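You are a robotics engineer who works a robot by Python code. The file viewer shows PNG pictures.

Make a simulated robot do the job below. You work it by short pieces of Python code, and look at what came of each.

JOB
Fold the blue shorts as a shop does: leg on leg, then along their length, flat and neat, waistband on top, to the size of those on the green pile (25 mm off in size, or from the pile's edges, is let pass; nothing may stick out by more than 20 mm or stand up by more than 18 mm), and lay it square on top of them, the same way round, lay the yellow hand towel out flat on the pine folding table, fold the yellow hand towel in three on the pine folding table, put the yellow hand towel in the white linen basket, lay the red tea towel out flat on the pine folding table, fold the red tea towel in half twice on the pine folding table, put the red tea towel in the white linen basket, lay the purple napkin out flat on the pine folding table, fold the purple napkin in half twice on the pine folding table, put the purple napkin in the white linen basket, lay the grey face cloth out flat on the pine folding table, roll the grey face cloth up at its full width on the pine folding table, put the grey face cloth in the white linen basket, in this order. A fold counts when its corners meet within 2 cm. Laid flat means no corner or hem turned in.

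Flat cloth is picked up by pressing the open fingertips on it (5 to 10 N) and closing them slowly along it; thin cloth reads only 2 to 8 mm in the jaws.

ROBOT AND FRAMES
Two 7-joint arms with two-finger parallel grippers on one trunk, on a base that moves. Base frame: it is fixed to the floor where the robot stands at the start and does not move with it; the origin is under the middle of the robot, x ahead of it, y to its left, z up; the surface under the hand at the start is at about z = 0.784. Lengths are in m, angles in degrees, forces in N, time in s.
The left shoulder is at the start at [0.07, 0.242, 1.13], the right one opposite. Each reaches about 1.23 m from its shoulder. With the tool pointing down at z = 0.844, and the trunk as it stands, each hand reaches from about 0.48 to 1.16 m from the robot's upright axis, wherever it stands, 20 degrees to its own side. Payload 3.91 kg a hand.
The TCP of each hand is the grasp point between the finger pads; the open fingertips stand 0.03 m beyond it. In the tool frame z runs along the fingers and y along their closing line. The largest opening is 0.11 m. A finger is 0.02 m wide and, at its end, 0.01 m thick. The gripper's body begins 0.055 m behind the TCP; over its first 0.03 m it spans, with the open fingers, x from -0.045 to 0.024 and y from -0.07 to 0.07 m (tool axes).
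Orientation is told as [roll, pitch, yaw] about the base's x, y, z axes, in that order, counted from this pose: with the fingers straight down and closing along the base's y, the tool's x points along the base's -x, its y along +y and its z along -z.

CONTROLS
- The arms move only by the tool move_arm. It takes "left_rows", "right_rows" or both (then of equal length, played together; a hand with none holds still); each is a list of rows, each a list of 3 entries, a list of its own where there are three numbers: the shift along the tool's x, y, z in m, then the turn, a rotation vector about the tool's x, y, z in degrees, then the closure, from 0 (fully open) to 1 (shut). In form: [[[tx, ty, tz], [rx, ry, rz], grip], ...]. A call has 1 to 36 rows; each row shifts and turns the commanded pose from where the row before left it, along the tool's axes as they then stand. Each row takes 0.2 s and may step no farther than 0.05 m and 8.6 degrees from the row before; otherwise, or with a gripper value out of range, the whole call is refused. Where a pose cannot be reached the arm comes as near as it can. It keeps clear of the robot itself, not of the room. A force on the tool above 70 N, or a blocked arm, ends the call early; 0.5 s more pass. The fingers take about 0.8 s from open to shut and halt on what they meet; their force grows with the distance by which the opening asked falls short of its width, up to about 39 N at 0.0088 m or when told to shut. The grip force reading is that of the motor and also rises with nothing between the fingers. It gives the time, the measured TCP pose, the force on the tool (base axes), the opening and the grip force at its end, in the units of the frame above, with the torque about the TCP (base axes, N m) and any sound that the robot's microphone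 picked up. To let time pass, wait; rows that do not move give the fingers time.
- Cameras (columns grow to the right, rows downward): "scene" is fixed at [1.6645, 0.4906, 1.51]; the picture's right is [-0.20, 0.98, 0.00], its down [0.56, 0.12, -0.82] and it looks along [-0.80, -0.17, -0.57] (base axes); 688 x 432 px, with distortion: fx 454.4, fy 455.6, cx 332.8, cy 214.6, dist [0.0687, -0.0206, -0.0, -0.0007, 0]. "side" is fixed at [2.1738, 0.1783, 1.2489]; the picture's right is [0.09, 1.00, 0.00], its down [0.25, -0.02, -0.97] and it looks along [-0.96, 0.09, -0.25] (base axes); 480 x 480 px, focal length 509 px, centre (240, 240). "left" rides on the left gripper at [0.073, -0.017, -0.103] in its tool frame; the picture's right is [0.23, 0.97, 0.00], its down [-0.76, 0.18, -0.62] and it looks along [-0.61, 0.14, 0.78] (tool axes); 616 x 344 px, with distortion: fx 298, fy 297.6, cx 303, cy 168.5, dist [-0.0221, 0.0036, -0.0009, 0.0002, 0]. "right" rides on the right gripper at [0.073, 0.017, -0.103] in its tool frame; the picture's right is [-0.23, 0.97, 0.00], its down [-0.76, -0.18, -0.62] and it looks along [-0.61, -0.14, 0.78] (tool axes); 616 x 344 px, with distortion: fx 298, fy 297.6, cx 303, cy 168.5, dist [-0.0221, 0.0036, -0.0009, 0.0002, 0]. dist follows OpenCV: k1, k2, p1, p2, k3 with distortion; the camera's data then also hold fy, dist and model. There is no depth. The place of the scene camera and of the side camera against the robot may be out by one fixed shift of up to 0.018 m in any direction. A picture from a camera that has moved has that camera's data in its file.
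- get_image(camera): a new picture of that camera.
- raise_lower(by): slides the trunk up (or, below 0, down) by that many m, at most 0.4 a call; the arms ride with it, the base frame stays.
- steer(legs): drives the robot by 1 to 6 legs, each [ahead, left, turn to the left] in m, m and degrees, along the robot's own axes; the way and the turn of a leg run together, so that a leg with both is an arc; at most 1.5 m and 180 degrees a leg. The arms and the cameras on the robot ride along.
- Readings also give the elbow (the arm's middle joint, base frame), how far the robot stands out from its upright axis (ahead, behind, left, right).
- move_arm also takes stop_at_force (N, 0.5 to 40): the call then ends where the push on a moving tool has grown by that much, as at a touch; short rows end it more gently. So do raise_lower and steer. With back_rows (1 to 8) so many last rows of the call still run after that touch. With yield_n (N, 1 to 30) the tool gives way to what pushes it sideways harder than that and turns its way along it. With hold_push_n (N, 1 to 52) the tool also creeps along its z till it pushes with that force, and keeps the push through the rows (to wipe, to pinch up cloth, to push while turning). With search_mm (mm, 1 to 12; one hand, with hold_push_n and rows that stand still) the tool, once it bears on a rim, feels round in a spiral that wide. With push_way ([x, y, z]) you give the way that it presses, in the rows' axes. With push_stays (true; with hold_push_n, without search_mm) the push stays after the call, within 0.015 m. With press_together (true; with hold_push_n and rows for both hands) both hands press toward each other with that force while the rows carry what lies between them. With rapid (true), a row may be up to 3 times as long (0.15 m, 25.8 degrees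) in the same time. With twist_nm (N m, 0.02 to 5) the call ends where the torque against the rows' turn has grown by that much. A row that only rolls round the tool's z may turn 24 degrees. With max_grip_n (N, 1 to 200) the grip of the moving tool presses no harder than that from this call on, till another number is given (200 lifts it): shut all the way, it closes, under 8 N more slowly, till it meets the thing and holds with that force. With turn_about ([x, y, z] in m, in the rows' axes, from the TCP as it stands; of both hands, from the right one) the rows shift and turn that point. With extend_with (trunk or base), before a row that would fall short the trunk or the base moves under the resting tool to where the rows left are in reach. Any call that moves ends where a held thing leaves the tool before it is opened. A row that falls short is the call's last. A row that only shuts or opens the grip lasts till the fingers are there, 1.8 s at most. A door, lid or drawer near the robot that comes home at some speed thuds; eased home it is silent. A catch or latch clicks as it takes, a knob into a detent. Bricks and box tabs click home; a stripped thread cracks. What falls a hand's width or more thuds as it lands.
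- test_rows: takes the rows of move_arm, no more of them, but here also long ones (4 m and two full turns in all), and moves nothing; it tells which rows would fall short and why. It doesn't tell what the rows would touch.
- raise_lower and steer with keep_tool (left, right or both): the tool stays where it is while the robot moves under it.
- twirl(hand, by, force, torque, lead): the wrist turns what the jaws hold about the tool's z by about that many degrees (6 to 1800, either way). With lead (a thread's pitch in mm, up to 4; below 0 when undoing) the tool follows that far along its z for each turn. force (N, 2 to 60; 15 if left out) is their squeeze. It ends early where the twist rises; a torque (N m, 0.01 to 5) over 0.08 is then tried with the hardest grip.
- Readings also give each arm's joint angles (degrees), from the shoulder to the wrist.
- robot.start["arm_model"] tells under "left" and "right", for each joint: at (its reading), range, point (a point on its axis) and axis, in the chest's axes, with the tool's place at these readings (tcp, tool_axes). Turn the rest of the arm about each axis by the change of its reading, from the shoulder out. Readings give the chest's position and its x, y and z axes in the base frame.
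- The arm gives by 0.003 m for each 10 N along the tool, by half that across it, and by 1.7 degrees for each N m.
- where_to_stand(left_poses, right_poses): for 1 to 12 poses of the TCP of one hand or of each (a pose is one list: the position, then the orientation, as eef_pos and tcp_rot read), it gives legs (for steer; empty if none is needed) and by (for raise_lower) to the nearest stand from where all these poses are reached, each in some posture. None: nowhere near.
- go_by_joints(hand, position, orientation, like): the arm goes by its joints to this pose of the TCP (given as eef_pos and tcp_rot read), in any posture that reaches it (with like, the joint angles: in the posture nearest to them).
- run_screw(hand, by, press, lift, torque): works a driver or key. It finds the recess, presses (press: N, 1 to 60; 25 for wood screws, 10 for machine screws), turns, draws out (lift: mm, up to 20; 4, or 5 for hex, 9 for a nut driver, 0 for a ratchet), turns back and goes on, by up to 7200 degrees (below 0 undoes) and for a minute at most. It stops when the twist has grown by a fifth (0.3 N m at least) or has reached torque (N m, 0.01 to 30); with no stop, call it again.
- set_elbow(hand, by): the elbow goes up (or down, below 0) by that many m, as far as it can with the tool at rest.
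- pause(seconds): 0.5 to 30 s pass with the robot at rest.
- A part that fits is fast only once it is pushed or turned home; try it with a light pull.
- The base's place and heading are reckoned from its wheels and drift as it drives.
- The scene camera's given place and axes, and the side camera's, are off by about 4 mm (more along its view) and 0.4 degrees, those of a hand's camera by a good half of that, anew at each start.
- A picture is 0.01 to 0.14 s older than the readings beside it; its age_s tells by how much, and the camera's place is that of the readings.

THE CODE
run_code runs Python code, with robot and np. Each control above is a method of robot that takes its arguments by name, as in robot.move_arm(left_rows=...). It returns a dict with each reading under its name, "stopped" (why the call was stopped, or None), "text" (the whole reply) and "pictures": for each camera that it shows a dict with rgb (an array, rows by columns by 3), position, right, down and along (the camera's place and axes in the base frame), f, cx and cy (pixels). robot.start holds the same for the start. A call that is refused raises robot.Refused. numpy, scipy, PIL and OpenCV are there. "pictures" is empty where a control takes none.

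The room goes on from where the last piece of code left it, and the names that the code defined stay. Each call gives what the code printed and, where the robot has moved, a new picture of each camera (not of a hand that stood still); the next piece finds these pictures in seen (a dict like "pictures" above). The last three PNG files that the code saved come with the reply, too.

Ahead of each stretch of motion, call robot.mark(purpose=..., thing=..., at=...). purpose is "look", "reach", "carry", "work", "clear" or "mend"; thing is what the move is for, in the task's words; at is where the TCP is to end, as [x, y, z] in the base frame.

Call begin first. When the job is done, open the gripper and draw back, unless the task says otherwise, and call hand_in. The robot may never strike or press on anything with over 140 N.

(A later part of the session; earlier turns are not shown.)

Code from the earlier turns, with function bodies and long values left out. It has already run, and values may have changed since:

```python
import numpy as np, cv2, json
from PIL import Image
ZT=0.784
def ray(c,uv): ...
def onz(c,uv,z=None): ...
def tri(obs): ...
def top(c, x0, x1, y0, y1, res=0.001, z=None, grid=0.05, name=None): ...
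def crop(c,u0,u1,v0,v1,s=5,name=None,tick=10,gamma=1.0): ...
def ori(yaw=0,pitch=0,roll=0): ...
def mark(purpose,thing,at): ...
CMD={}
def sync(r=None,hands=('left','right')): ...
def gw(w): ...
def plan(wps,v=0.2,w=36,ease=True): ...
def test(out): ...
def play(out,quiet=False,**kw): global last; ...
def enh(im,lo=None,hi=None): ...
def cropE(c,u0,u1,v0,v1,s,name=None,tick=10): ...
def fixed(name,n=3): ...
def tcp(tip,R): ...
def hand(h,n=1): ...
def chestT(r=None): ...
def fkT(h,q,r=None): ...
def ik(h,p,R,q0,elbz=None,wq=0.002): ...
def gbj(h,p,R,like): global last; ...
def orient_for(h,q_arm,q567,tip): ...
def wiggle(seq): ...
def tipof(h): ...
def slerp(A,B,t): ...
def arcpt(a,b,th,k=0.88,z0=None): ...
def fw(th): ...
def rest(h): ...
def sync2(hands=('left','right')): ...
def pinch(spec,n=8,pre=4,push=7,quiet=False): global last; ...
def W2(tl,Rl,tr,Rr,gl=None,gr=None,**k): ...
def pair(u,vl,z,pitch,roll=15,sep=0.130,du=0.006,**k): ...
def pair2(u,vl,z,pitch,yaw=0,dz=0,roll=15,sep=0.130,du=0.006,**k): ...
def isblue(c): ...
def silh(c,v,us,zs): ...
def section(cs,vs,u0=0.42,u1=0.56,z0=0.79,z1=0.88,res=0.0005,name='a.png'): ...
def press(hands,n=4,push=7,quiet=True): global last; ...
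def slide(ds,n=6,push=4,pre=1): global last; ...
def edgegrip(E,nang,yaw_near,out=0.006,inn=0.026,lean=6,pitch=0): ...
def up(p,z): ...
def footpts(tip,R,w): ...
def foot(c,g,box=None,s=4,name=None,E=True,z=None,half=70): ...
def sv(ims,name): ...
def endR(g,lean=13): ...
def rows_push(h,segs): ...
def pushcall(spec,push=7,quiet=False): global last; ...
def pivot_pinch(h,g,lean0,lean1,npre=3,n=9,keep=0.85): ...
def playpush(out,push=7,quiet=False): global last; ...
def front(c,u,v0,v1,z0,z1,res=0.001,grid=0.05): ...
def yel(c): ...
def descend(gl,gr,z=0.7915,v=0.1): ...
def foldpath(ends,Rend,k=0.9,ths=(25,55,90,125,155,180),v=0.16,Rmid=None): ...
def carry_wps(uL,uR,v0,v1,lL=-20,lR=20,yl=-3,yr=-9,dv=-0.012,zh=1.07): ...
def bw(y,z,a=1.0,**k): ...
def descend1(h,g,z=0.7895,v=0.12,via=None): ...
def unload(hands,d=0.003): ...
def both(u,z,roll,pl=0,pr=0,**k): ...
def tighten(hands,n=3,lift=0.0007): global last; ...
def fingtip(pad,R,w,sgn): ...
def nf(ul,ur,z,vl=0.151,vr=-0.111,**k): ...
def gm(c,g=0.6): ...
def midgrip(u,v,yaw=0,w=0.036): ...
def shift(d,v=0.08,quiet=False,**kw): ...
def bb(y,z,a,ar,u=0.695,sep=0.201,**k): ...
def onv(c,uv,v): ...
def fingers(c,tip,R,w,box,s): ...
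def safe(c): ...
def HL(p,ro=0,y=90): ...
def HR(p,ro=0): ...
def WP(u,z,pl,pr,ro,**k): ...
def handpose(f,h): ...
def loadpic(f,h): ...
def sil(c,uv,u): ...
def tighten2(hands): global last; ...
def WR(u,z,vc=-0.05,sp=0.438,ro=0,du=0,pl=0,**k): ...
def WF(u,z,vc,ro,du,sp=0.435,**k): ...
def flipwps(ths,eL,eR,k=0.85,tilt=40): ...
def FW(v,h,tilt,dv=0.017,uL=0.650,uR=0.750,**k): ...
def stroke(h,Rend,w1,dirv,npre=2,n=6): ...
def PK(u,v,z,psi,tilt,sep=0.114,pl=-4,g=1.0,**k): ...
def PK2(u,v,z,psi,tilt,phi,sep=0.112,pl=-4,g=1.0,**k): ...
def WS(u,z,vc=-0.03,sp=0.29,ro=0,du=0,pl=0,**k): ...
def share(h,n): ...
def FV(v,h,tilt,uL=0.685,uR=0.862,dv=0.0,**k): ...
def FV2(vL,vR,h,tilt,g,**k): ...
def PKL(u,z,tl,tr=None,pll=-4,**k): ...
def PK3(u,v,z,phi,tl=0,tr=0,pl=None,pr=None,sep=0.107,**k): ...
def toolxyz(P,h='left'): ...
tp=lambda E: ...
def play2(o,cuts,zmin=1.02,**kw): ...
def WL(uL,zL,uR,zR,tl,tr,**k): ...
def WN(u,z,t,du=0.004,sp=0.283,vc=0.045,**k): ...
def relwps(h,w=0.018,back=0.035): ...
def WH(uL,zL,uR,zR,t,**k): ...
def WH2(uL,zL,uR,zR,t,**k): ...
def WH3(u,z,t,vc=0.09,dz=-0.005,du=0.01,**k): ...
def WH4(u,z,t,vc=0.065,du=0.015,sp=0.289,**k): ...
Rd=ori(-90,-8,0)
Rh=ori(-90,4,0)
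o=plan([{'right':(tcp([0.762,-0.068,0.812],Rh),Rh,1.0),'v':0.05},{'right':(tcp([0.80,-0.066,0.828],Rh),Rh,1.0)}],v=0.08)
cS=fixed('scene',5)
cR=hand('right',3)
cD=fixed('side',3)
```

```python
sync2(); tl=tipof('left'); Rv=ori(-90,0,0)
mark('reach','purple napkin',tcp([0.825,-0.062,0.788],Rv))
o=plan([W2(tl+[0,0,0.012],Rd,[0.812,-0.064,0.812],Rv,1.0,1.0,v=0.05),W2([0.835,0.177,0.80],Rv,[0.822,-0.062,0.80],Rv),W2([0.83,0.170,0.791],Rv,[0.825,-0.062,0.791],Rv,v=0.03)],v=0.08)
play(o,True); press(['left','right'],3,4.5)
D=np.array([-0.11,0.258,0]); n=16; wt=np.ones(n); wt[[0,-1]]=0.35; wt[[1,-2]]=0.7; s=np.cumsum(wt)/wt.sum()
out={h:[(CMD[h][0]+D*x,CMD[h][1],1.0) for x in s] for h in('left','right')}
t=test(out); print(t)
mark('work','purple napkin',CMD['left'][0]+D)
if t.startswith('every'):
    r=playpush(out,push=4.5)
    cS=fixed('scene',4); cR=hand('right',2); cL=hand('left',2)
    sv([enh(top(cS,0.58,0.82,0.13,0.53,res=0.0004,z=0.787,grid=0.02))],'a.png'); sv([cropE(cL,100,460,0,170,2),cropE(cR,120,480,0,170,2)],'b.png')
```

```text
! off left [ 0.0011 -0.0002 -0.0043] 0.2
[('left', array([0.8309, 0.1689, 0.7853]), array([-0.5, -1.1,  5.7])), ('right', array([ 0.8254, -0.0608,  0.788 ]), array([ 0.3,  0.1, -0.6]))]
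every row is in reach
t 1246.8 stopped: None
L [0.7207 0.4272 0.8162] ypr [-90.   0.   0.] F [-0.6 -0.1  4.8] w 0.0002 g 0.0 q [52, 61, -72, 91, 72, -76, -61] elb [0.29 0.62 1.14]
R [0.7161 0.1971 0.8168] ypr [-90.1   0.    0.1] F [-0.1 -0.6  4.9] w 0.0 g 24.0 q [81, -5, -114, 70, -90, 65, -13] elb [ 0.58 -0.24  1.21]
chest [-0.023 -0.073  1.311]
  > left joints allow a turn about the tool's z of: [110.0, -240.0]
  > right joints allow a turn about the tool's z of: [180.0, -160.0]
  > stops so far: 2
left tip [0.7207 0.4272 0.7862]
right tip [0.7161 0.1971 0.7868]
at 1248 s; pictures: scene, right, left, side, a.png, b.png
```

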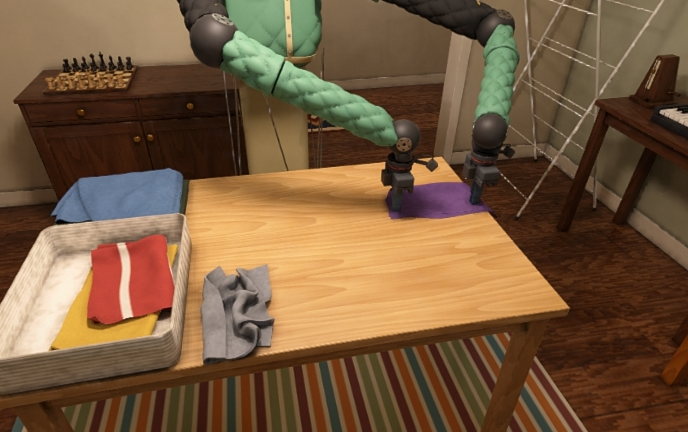

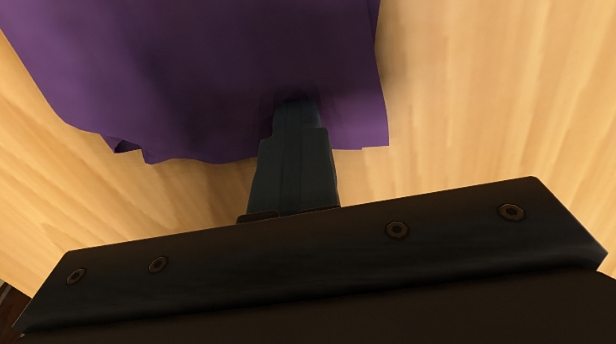

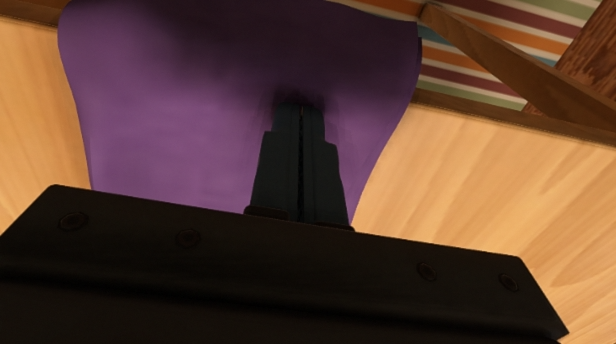

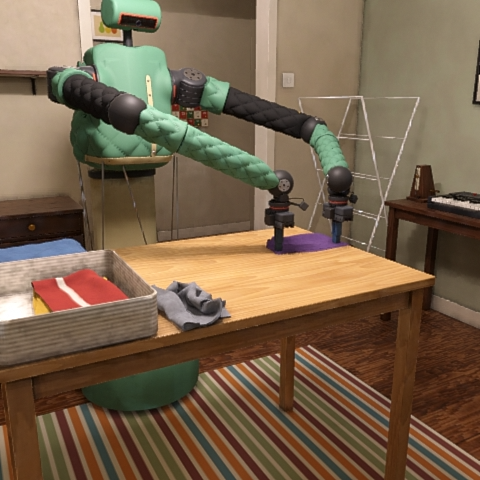

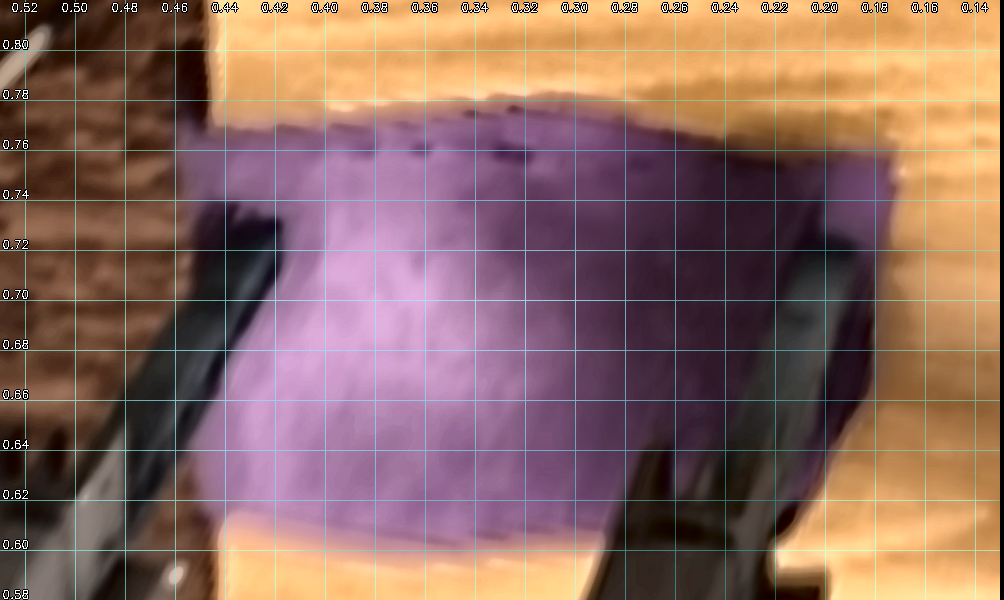

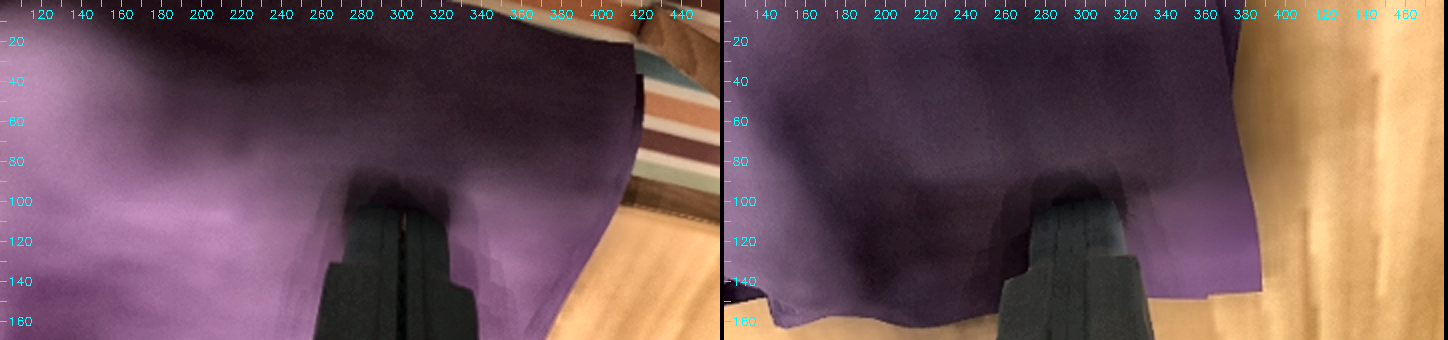

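```python
print(tri([(cL,(417,21)),(cS,(488.5,209.5))]))
sync2(['left']); tl=tipof('left'); RE=ori(0,0,-75)
mark('reach','purple napkin left end',tcp([0.71,0.47,0.775],RE))
o=plan([{'left':(tcp(tl+[0,0.003,0.025],ori(-86,0,0)),ori(-86,0,0),gw(0.01)),'v':0.08},{'left':(tcp([0.715,0.50,0.825],ori(-45,-20,-28)),ori(-45,-20,-28),gw(0.04))},{'left':(tcp([0.71,0.525,0.775],RE),RE,gw(0.05))}],v=0.15,w=42)
t=test(o); print(t)
if t.startswith('every'):
    r=play(o)
    cS=fixed('scene',3); cD=fixed('side',3); cL=hand('left',3)
    sv([crop(cS,440,540,160,240,8,gamma=0.6),crop(cD,310,390,215,275,9,gamma=0.6)],'a.png'); crop(cL,150,470,0,220,4,'b.png',gamma=0.55)
```

```text
(array([0.75438026, 0.47235771, 0.7760421 ]), [[-23.3, 20.5], [4.6, 0.6]])
every row is in reach
t 1251.7 stopped: None
L [0.7121 0.554  0.7818] ypr [ -0.    0.3 -74.6] F [-0.2 -0.3 -0.2] w 0.0498 g 0.1 q [40, 52, -55, 43, 144, -97, -28] elb [0.29 0.58 1.05]
R [0.7161 0.1974 0.8168] ypr [-90.1   0.    0.1] F [-0.4 -1.2  4.5] w 0.0 g 24.6 q [81, -5, -114, 70, -90, 65, -13] elb [ 0.58 -0.24  1.21]
chest [-0.023 -0.072  1.311]
  > left joints allow a turn about the tool's z of: [150.0, -200.0]
  > stops so far: 2
at 1252 s; pictures: scene, left, side, a.png, b.png
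```

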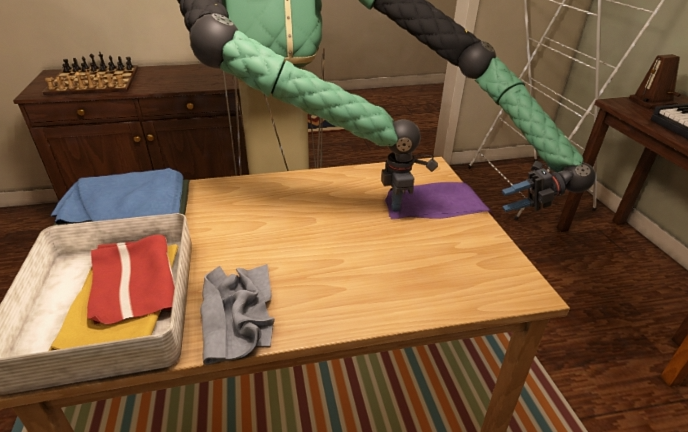

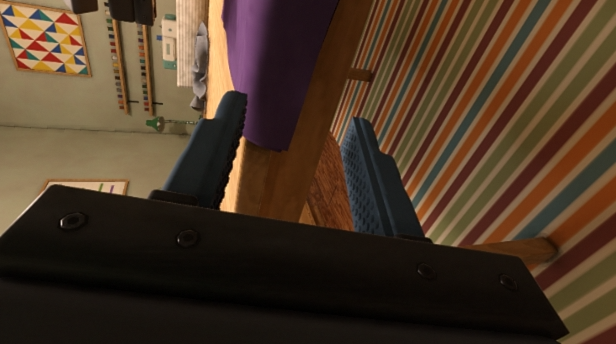

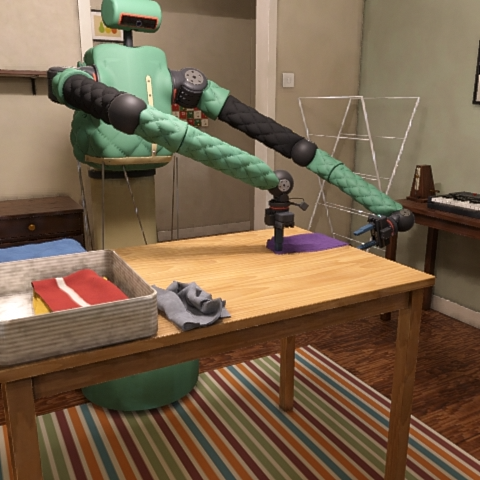

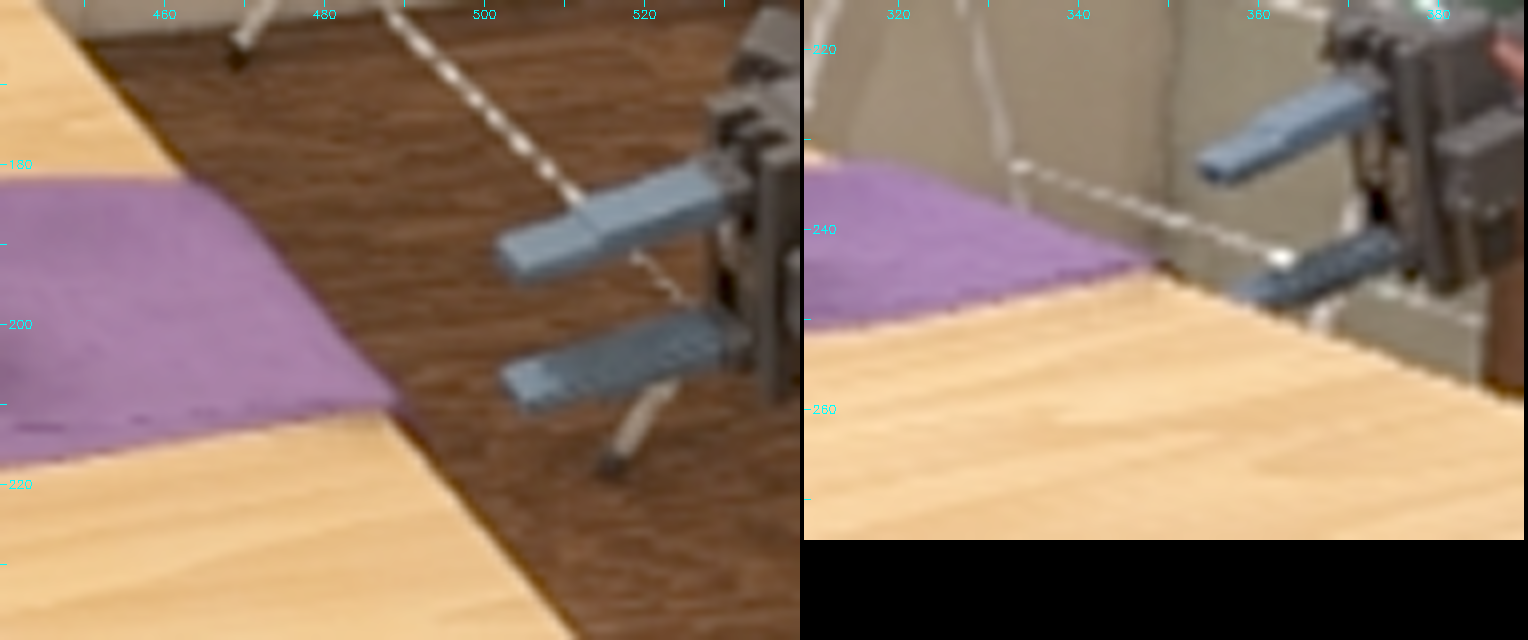

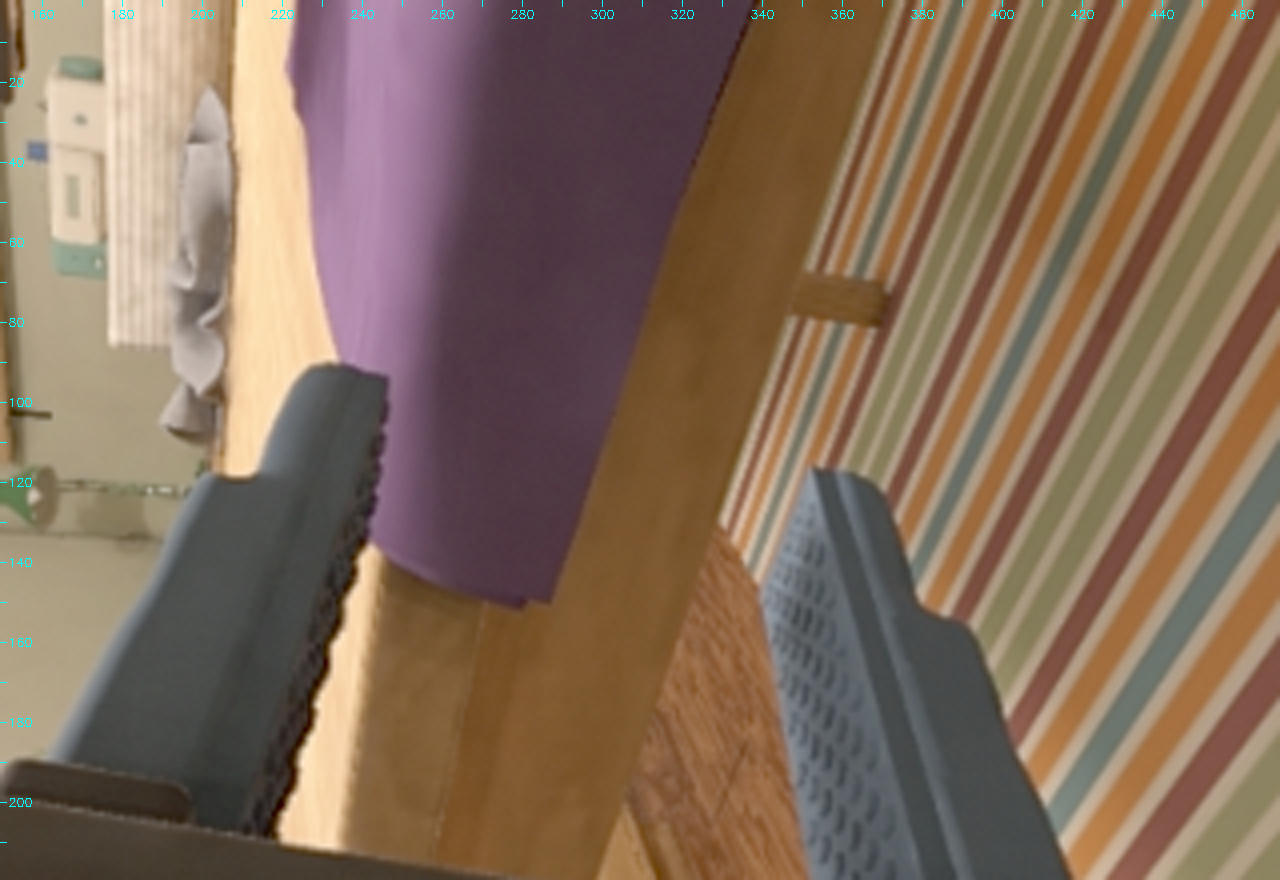

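```python
import inspect
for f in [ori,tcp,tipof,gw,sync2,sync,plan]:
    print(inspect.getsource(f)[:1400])
cs=fixed('scene'); cd=fixed('side'); cl=hand('left',2); cr=hand('right',2)
Image.fromarray(cs['rgb']).resize((1376,864),Image.BICUBIC).save('a.png')
sv([crop(cl,0,616,0,344,2,tick=20)],'b.png')
sv([crop(cd,240,400,200,330,6)],'c.png')
```

```text
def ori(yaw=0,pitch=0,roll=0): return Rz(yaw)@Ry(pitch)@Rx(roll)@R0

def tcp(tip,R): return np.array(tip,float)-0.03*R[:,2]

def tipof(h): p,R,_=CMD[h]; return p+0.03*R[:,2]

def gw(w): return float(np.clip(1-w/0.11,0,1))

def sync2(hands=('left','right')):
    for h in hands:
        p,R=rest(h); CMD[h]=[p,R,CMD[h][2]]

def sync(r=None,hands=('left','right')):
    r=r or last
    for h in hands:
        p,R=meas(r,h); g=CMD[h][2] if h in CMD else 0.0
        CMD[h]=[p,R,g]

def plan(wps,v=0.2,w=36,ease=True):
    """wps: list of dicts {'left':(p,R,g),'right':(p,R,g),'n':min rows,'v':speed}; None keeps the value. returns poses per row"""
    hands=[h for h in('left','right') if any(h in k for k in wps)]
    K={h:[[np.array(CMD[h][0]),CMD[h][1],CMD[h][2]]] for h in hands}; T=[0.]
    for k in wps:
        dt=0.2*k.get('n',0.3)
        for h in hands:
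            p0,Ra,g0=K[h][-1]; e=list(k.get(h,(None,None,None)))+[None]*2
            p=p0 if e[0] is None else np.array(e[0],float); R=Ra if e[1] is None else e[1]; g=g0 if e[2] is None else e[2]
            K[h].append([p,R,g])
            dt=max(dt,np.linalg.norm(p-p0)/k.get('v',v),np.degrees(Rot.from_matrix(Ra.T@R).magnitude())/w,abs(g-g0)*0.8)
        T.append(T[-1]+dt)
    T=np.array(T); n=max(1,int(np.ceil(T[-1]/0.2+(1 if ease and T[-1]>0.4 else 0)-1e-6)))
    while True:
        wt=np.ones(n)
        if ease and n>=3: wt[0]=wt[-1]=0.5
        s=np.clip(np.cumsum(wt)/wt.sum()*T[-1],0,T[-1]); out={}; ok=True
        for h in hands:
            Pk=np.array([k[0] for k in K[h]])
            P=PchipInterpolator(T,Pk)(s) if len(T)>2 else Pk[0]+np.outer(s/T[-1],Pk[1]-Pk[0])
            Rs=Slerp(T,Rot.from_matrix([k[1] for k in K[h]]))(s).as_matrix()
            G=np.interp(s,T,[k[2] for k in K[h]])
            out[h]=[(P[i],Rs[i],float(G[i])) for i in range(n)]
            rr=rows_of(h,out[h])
at 1252 s; pictures: a.png, b.png, c.png
```

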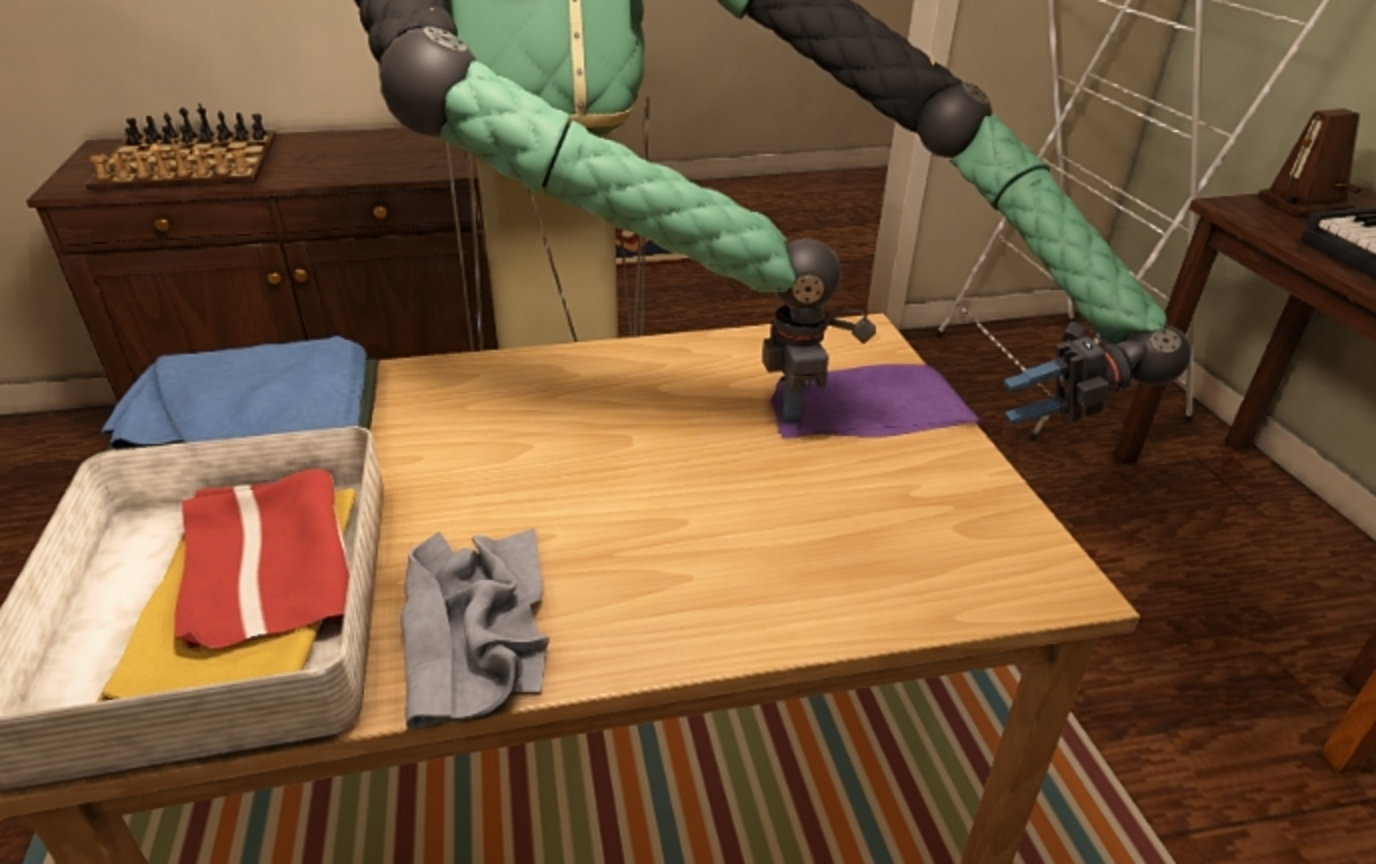

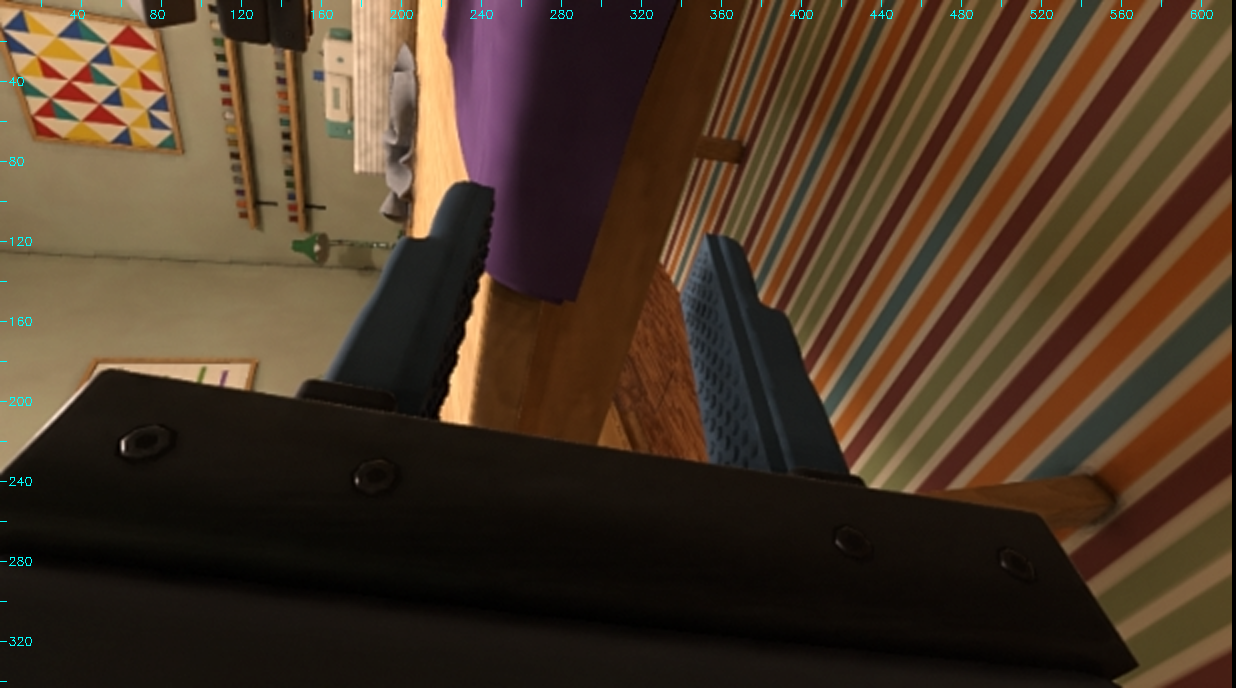

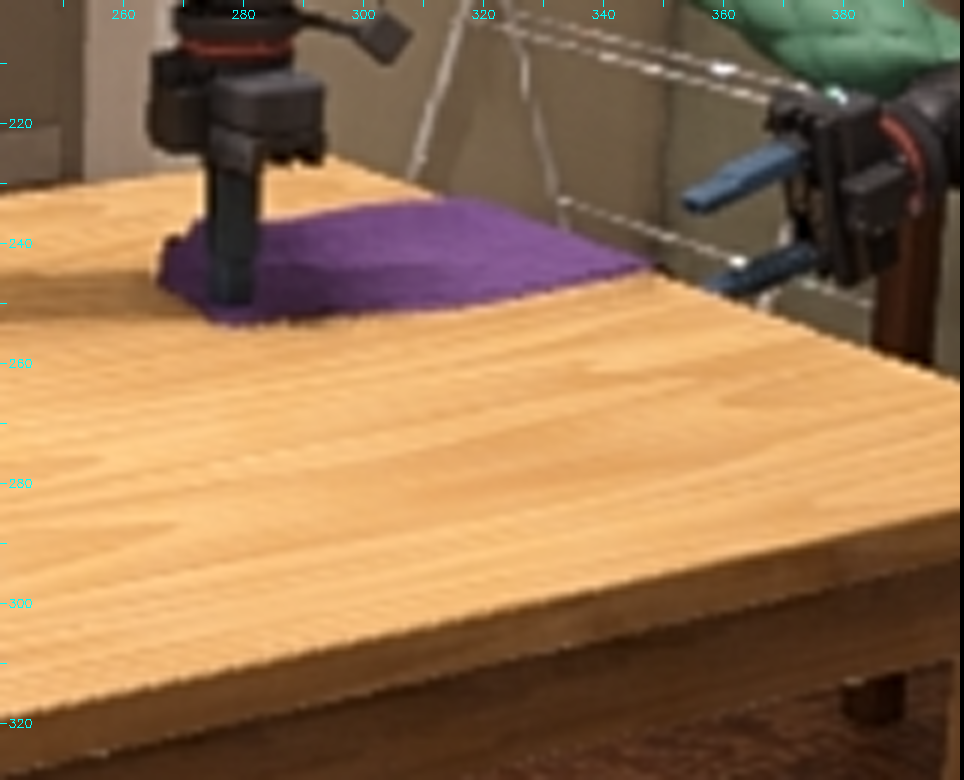

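```python
sv([cropE(cs,440,510,170,230,12)],'a.png')
sv([cropE(cl,220,360,0,180,6)],'b.png')
# candidates for hem along the left camera's rays
for px in [(287,150),(280,151),(300,100),(318,50),(336,0)]:
    D=ray(cl,[px])[0]; c=cl['position']
    print(px,[ (c+D*(v-c[1])/D[1]).round(3).tolist() for v in (0.452,0.46,0.47,0.48)])
print(cl['position'])
```

```text
(287, 150) [[0.783, 0.452, 0.747], [0.777, 0.46, 0.75], [0.77, 0.47, 0.754], [0.762, 0.48, 0.758]]
(280, 151) [[0.784, 0.452, 0.753], [0.778, 0.46, 0.756], [0.771, 0.47, 0.759], [0.763, 0.48, 0.763]]
(300, 100) [[0.735, 0.452, 0.747], [0.731, 0.46, 0.75], [0.726, 0.47, 0.754], [0.721, 0.48, 0.758]]
(318, 50) [[0.696, 0.452, 0.743], [0.694, 0.46, 0.747], [0.691, 0.47, 0.751], [0.688, 0.48, 0.755]]
(336, 0) [[0.664, 0.452, 0.74], [0.663, 0.46, 0.744], [0.661, 0.47, 0.748], [0.66, 0.48, 0.752]]
[0.63614308 0.64917503 0.82278917]
at 1252 s; pictures: a.png, b.png
```

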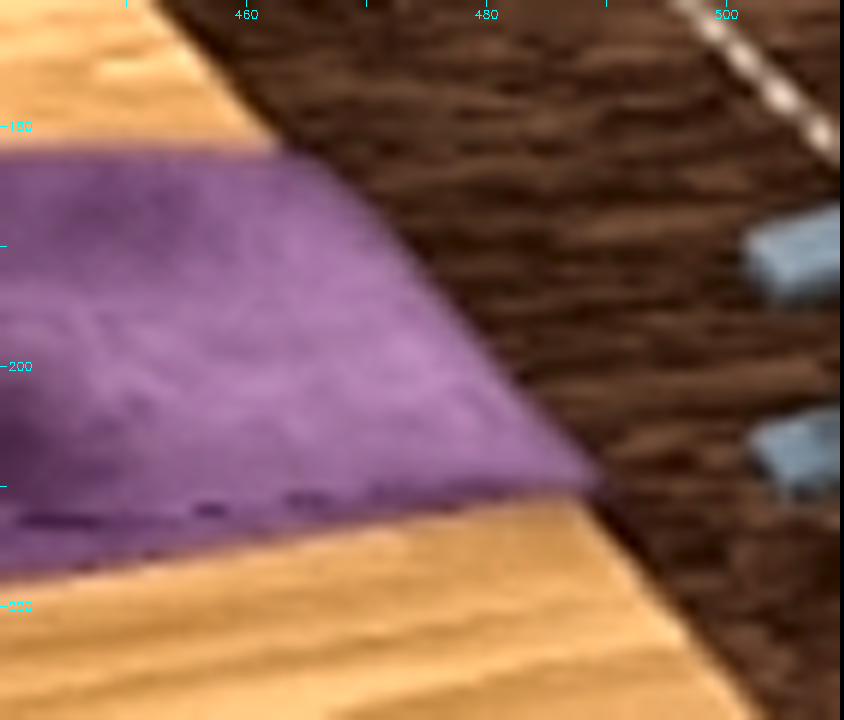

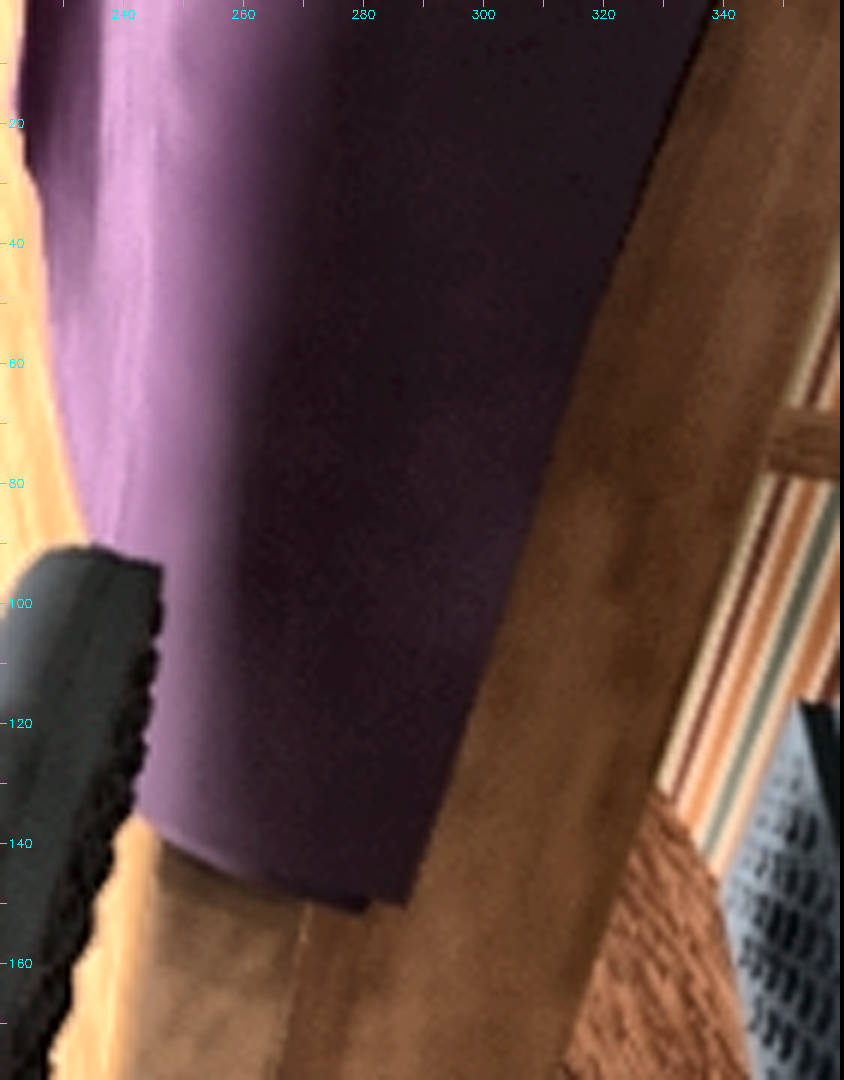

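```python
print(tri([(cl,(280,151)),(cs,(490,213))]))
for px in [(245,150),(242,175),(270,152),(266,178),(328,131),(315,178),(350,70)]:
    D=ray(cl,[px])[0]; c=cl['position']
    print(px,[ (c+D*(v-c[1])/D[1]).round(3).tolist() for v in (0.448,0.42,0.40)])
print(onz(cs,[(487.5,211),(503,229),(463,182)]).round(4))
RS=ori(0,0,-80); nS=RS[:,1]*np.sign(RS[2,1]); print(RS[:,2],nS)
def LP(v,z,w,u=0.712,R=None,**k):
    R=RS if R is None else R; n=R[:,1]*np.sign(R[2,1])
    return dict(left=(tcp(np.array([u,v,z])+n*w/2,R),R,gw(w)),**k)
o1=plan([LP(0.492,0.735,0.07),LP(0.443,0.735,0.07)],v=0.08)
print(len(o1['left']),test(o1))
```

```text
(array([0.76093001, 0.46995153, 0.76435034]), [[-3.8, -10.6], [2.5, 1.9]])
(245, 150) [[0.788, 0.448, 0.782], [0.809, 0.42, 0.776], [0.824, 0.4, 0.772]]
(242, 175) [[0.816, 0.448, 0.781], [0.841, 0.42, 0.776], [0.859, 0.4, 0.772]]
(270, 152) [[0.789, 0.448, 0.76], [0.81, 0.42, 0.752], [0.825, 0.4, 0.746]]
(266, 178) [[0.819, 0.448, 0.759], [0.845, 0.42, 0.75], [0.863, 0.4, 0.744]]
(328, 131) [[0.764, 0.448, 0.713], [0.781, 0.42, 0.698], [0.794, 0.4, 0.687]]
(315, 178) [[0.819, 0.448, 0.71], [0.844, 0.42, 0.694], [0.863, 0.4, 0.683]]
(350, 70) [[0.708, 0.448, 0.712], [0.718, 0.42, 0.697], [0.725, 0.4, 0.686]]
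[[0.7667 0.448  0.784 ]
 [0.8516 0.4499 0.784 ]
 [0.6073 0.4456 0.784 ]]
[ 0.         -0.98480775 -0.17364818] [-0.         -0.17364818  0.98480775]
7 every row is in reach
at 1252 s; pictures: scene, side
```

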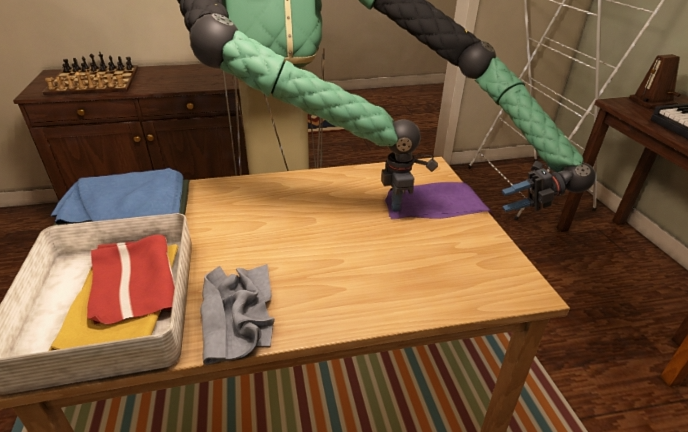

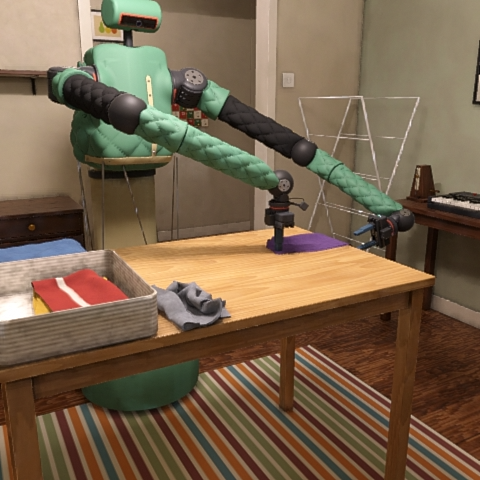

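```python
mark('reach','purple napkin',o1['left'][-1][0])
r=play(o1)
cl=hand('left',2)
sv([cropE(cl,150,450,0,260,4)],'b.png')
```

```text
t 1253.8 stopped: None
L [0.714  0.466  0.7731] ypr [ -0.1   0.2 -79.8] F [ 0.9 -0.4 -0.3] w 0.0702 g 0.1 q [33, 50, -46, 53, 144, -92, -24] elb [0.27 0.57 1.02]
R [0.716  0.1974 0.8168] ypr [-90.1   0.    0.1] F [ 0.1 -1.2  4.9] w 0.0 g 24.0 q [81, -5, -114, 70, -90, 65, -13] elb [ 0.58 -0.24  1.21]
chest [-0.023 -0.072  1.311]
  > left joints allow a turn about the tool's z of: [160.0, -200.0]
  > stops so far: 2
  ! off left [ 0.002  -0.0005 -0.0016] 0.3
at 1254 s; pictures: scene, left, side, b.png
```

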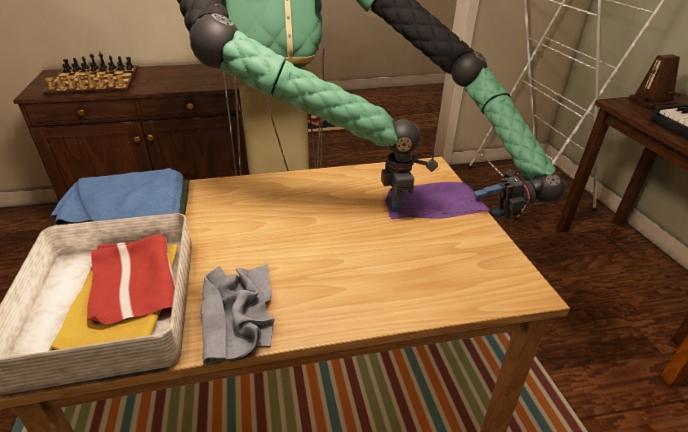

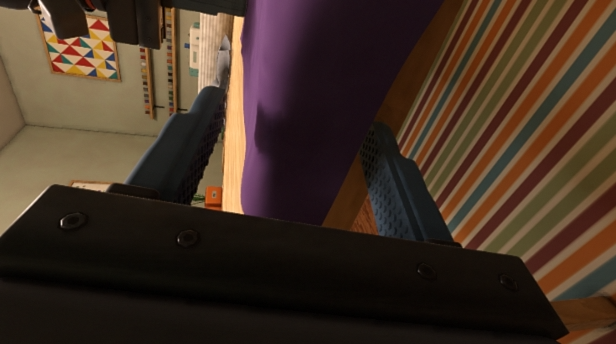

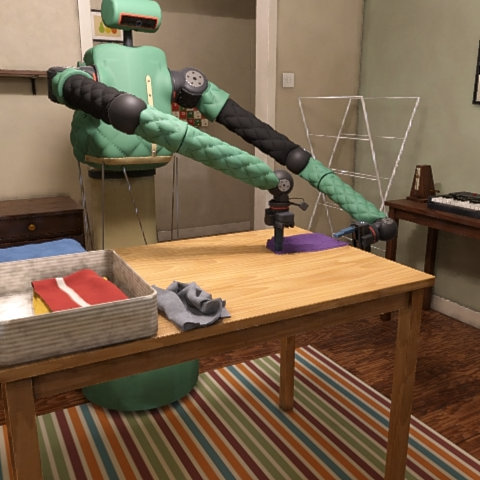

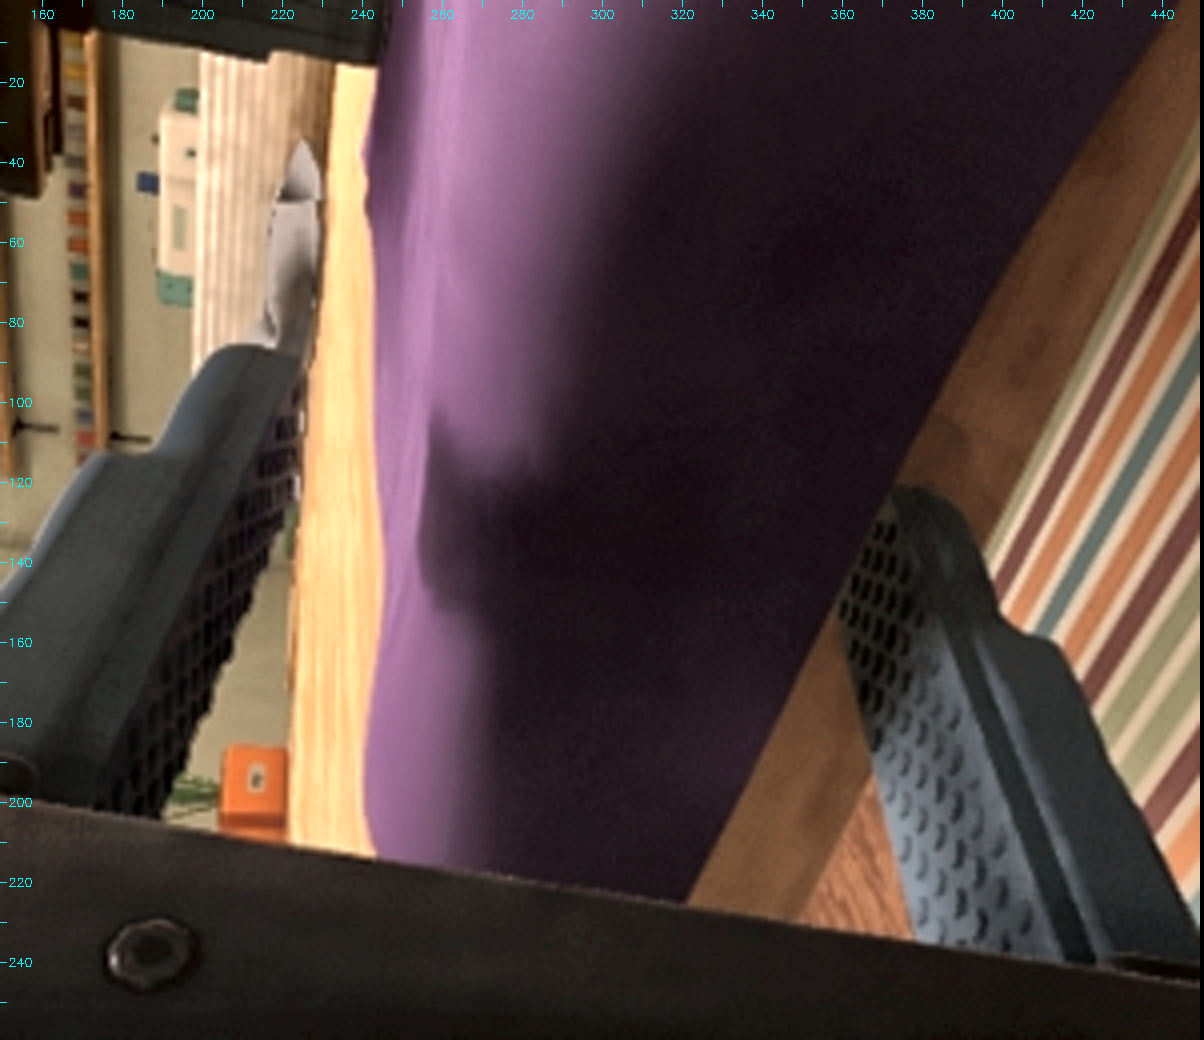

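```python
for px in [(321,225),(345,178),(358,150),(373,120),(398,72),(440,4)]:
    D=ray(cl,[px])[0]; c=cl['position']
    print(px,[ (c+D*(v-c[1])/D[1]).round(4).tolist() for v in (0.452,0.46,0.47,0.48)])
print(cl['position'])
```

```text
(321, 225) [[0.7737, 0.452, 0.7422], [0.764, 0.46, 0.7468], [0.7519, 0.47, 0.7526], [0.7398, 0.48, 0.7583]]
(345, 178) [[0.7345, 0.452, 0.7398], [0.7277, 0.46, 0.7446], [0.7191, 0.47, 0.7505], [0.7106, 0.48, 0.7565]]
(358, 150) [[0.7157, 0.452, 0.7393], [0.7102, 0.46, 0.7441], [0.7033, 0.47, 0.7501], [0.6965, 0.48, 0.7562]]
(373, 120) [[0.6982, 0.452, 0.7383], [0.694, 0.46, 0.7432], [0.6887, 0.47, 0.7493], [0.6834, 0.48, 0.7554]]
(398, 72) [[0.6746, 0.452, 0.7365], [0.6721, 0.46, 0.7415], [0.6689, 0.47, 0.7478], [0.6657, 0.48, 0.754]]
(440, 4) [[0.6475, 0.452, 0.7318], [0.6469, 0.46, 0.7372], [0.6462, 0.47, 0.7439], [0.6454, 0.48, 0.7506]]
[0.63934865 0.56317788 0.80627496]
at 1254 s; pictures: none, as the robot has not moved
```

```python
o=plan([LP(0.454,0.750,0.06),LP(0.459,0.764,0.045),LP(0.463,0.781,0.024)],v=0.035)
print(len(o['left']),test(o))
mark('reach','purple napkin',o['left'][-1][0])
r=play(o)
cl=hand('left',2); cs=fixed('scene')
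sv([cropE(cl,150,450,0,260,4)],'b.png'); sv([cropE(cs,440,530,170,230,10)],'a.png')
```

```text
6 every row is in reach
t 1255.5 stopped: None
L [0.7142 0.4899 0.7978] ypr [  0.    0.2 -79.6] F [ 0.5 -0.7 -0.4] w 0.0525 g 0.3 q [33, 52, -45, 53, 144, -94, -22] elb [0.27 0.58 1.03]
R [0.716  0.1973 0.8169] ypr [-90.1   0.    0.1] F [ 0.3 -1.   4.1] w 0.0 g 24.0 q [81, -5, -114, 70, -90, 65, -13] elb [ 0.58 -0.24  1.21]
chest [-0.023 -0.072  1.311]
  > left joints allow a turn about the tool's z of: [160.0, -200.0]
  > stops so far: 2
at 1258 s; pictures: scene, left, side, b.png, a.png
```

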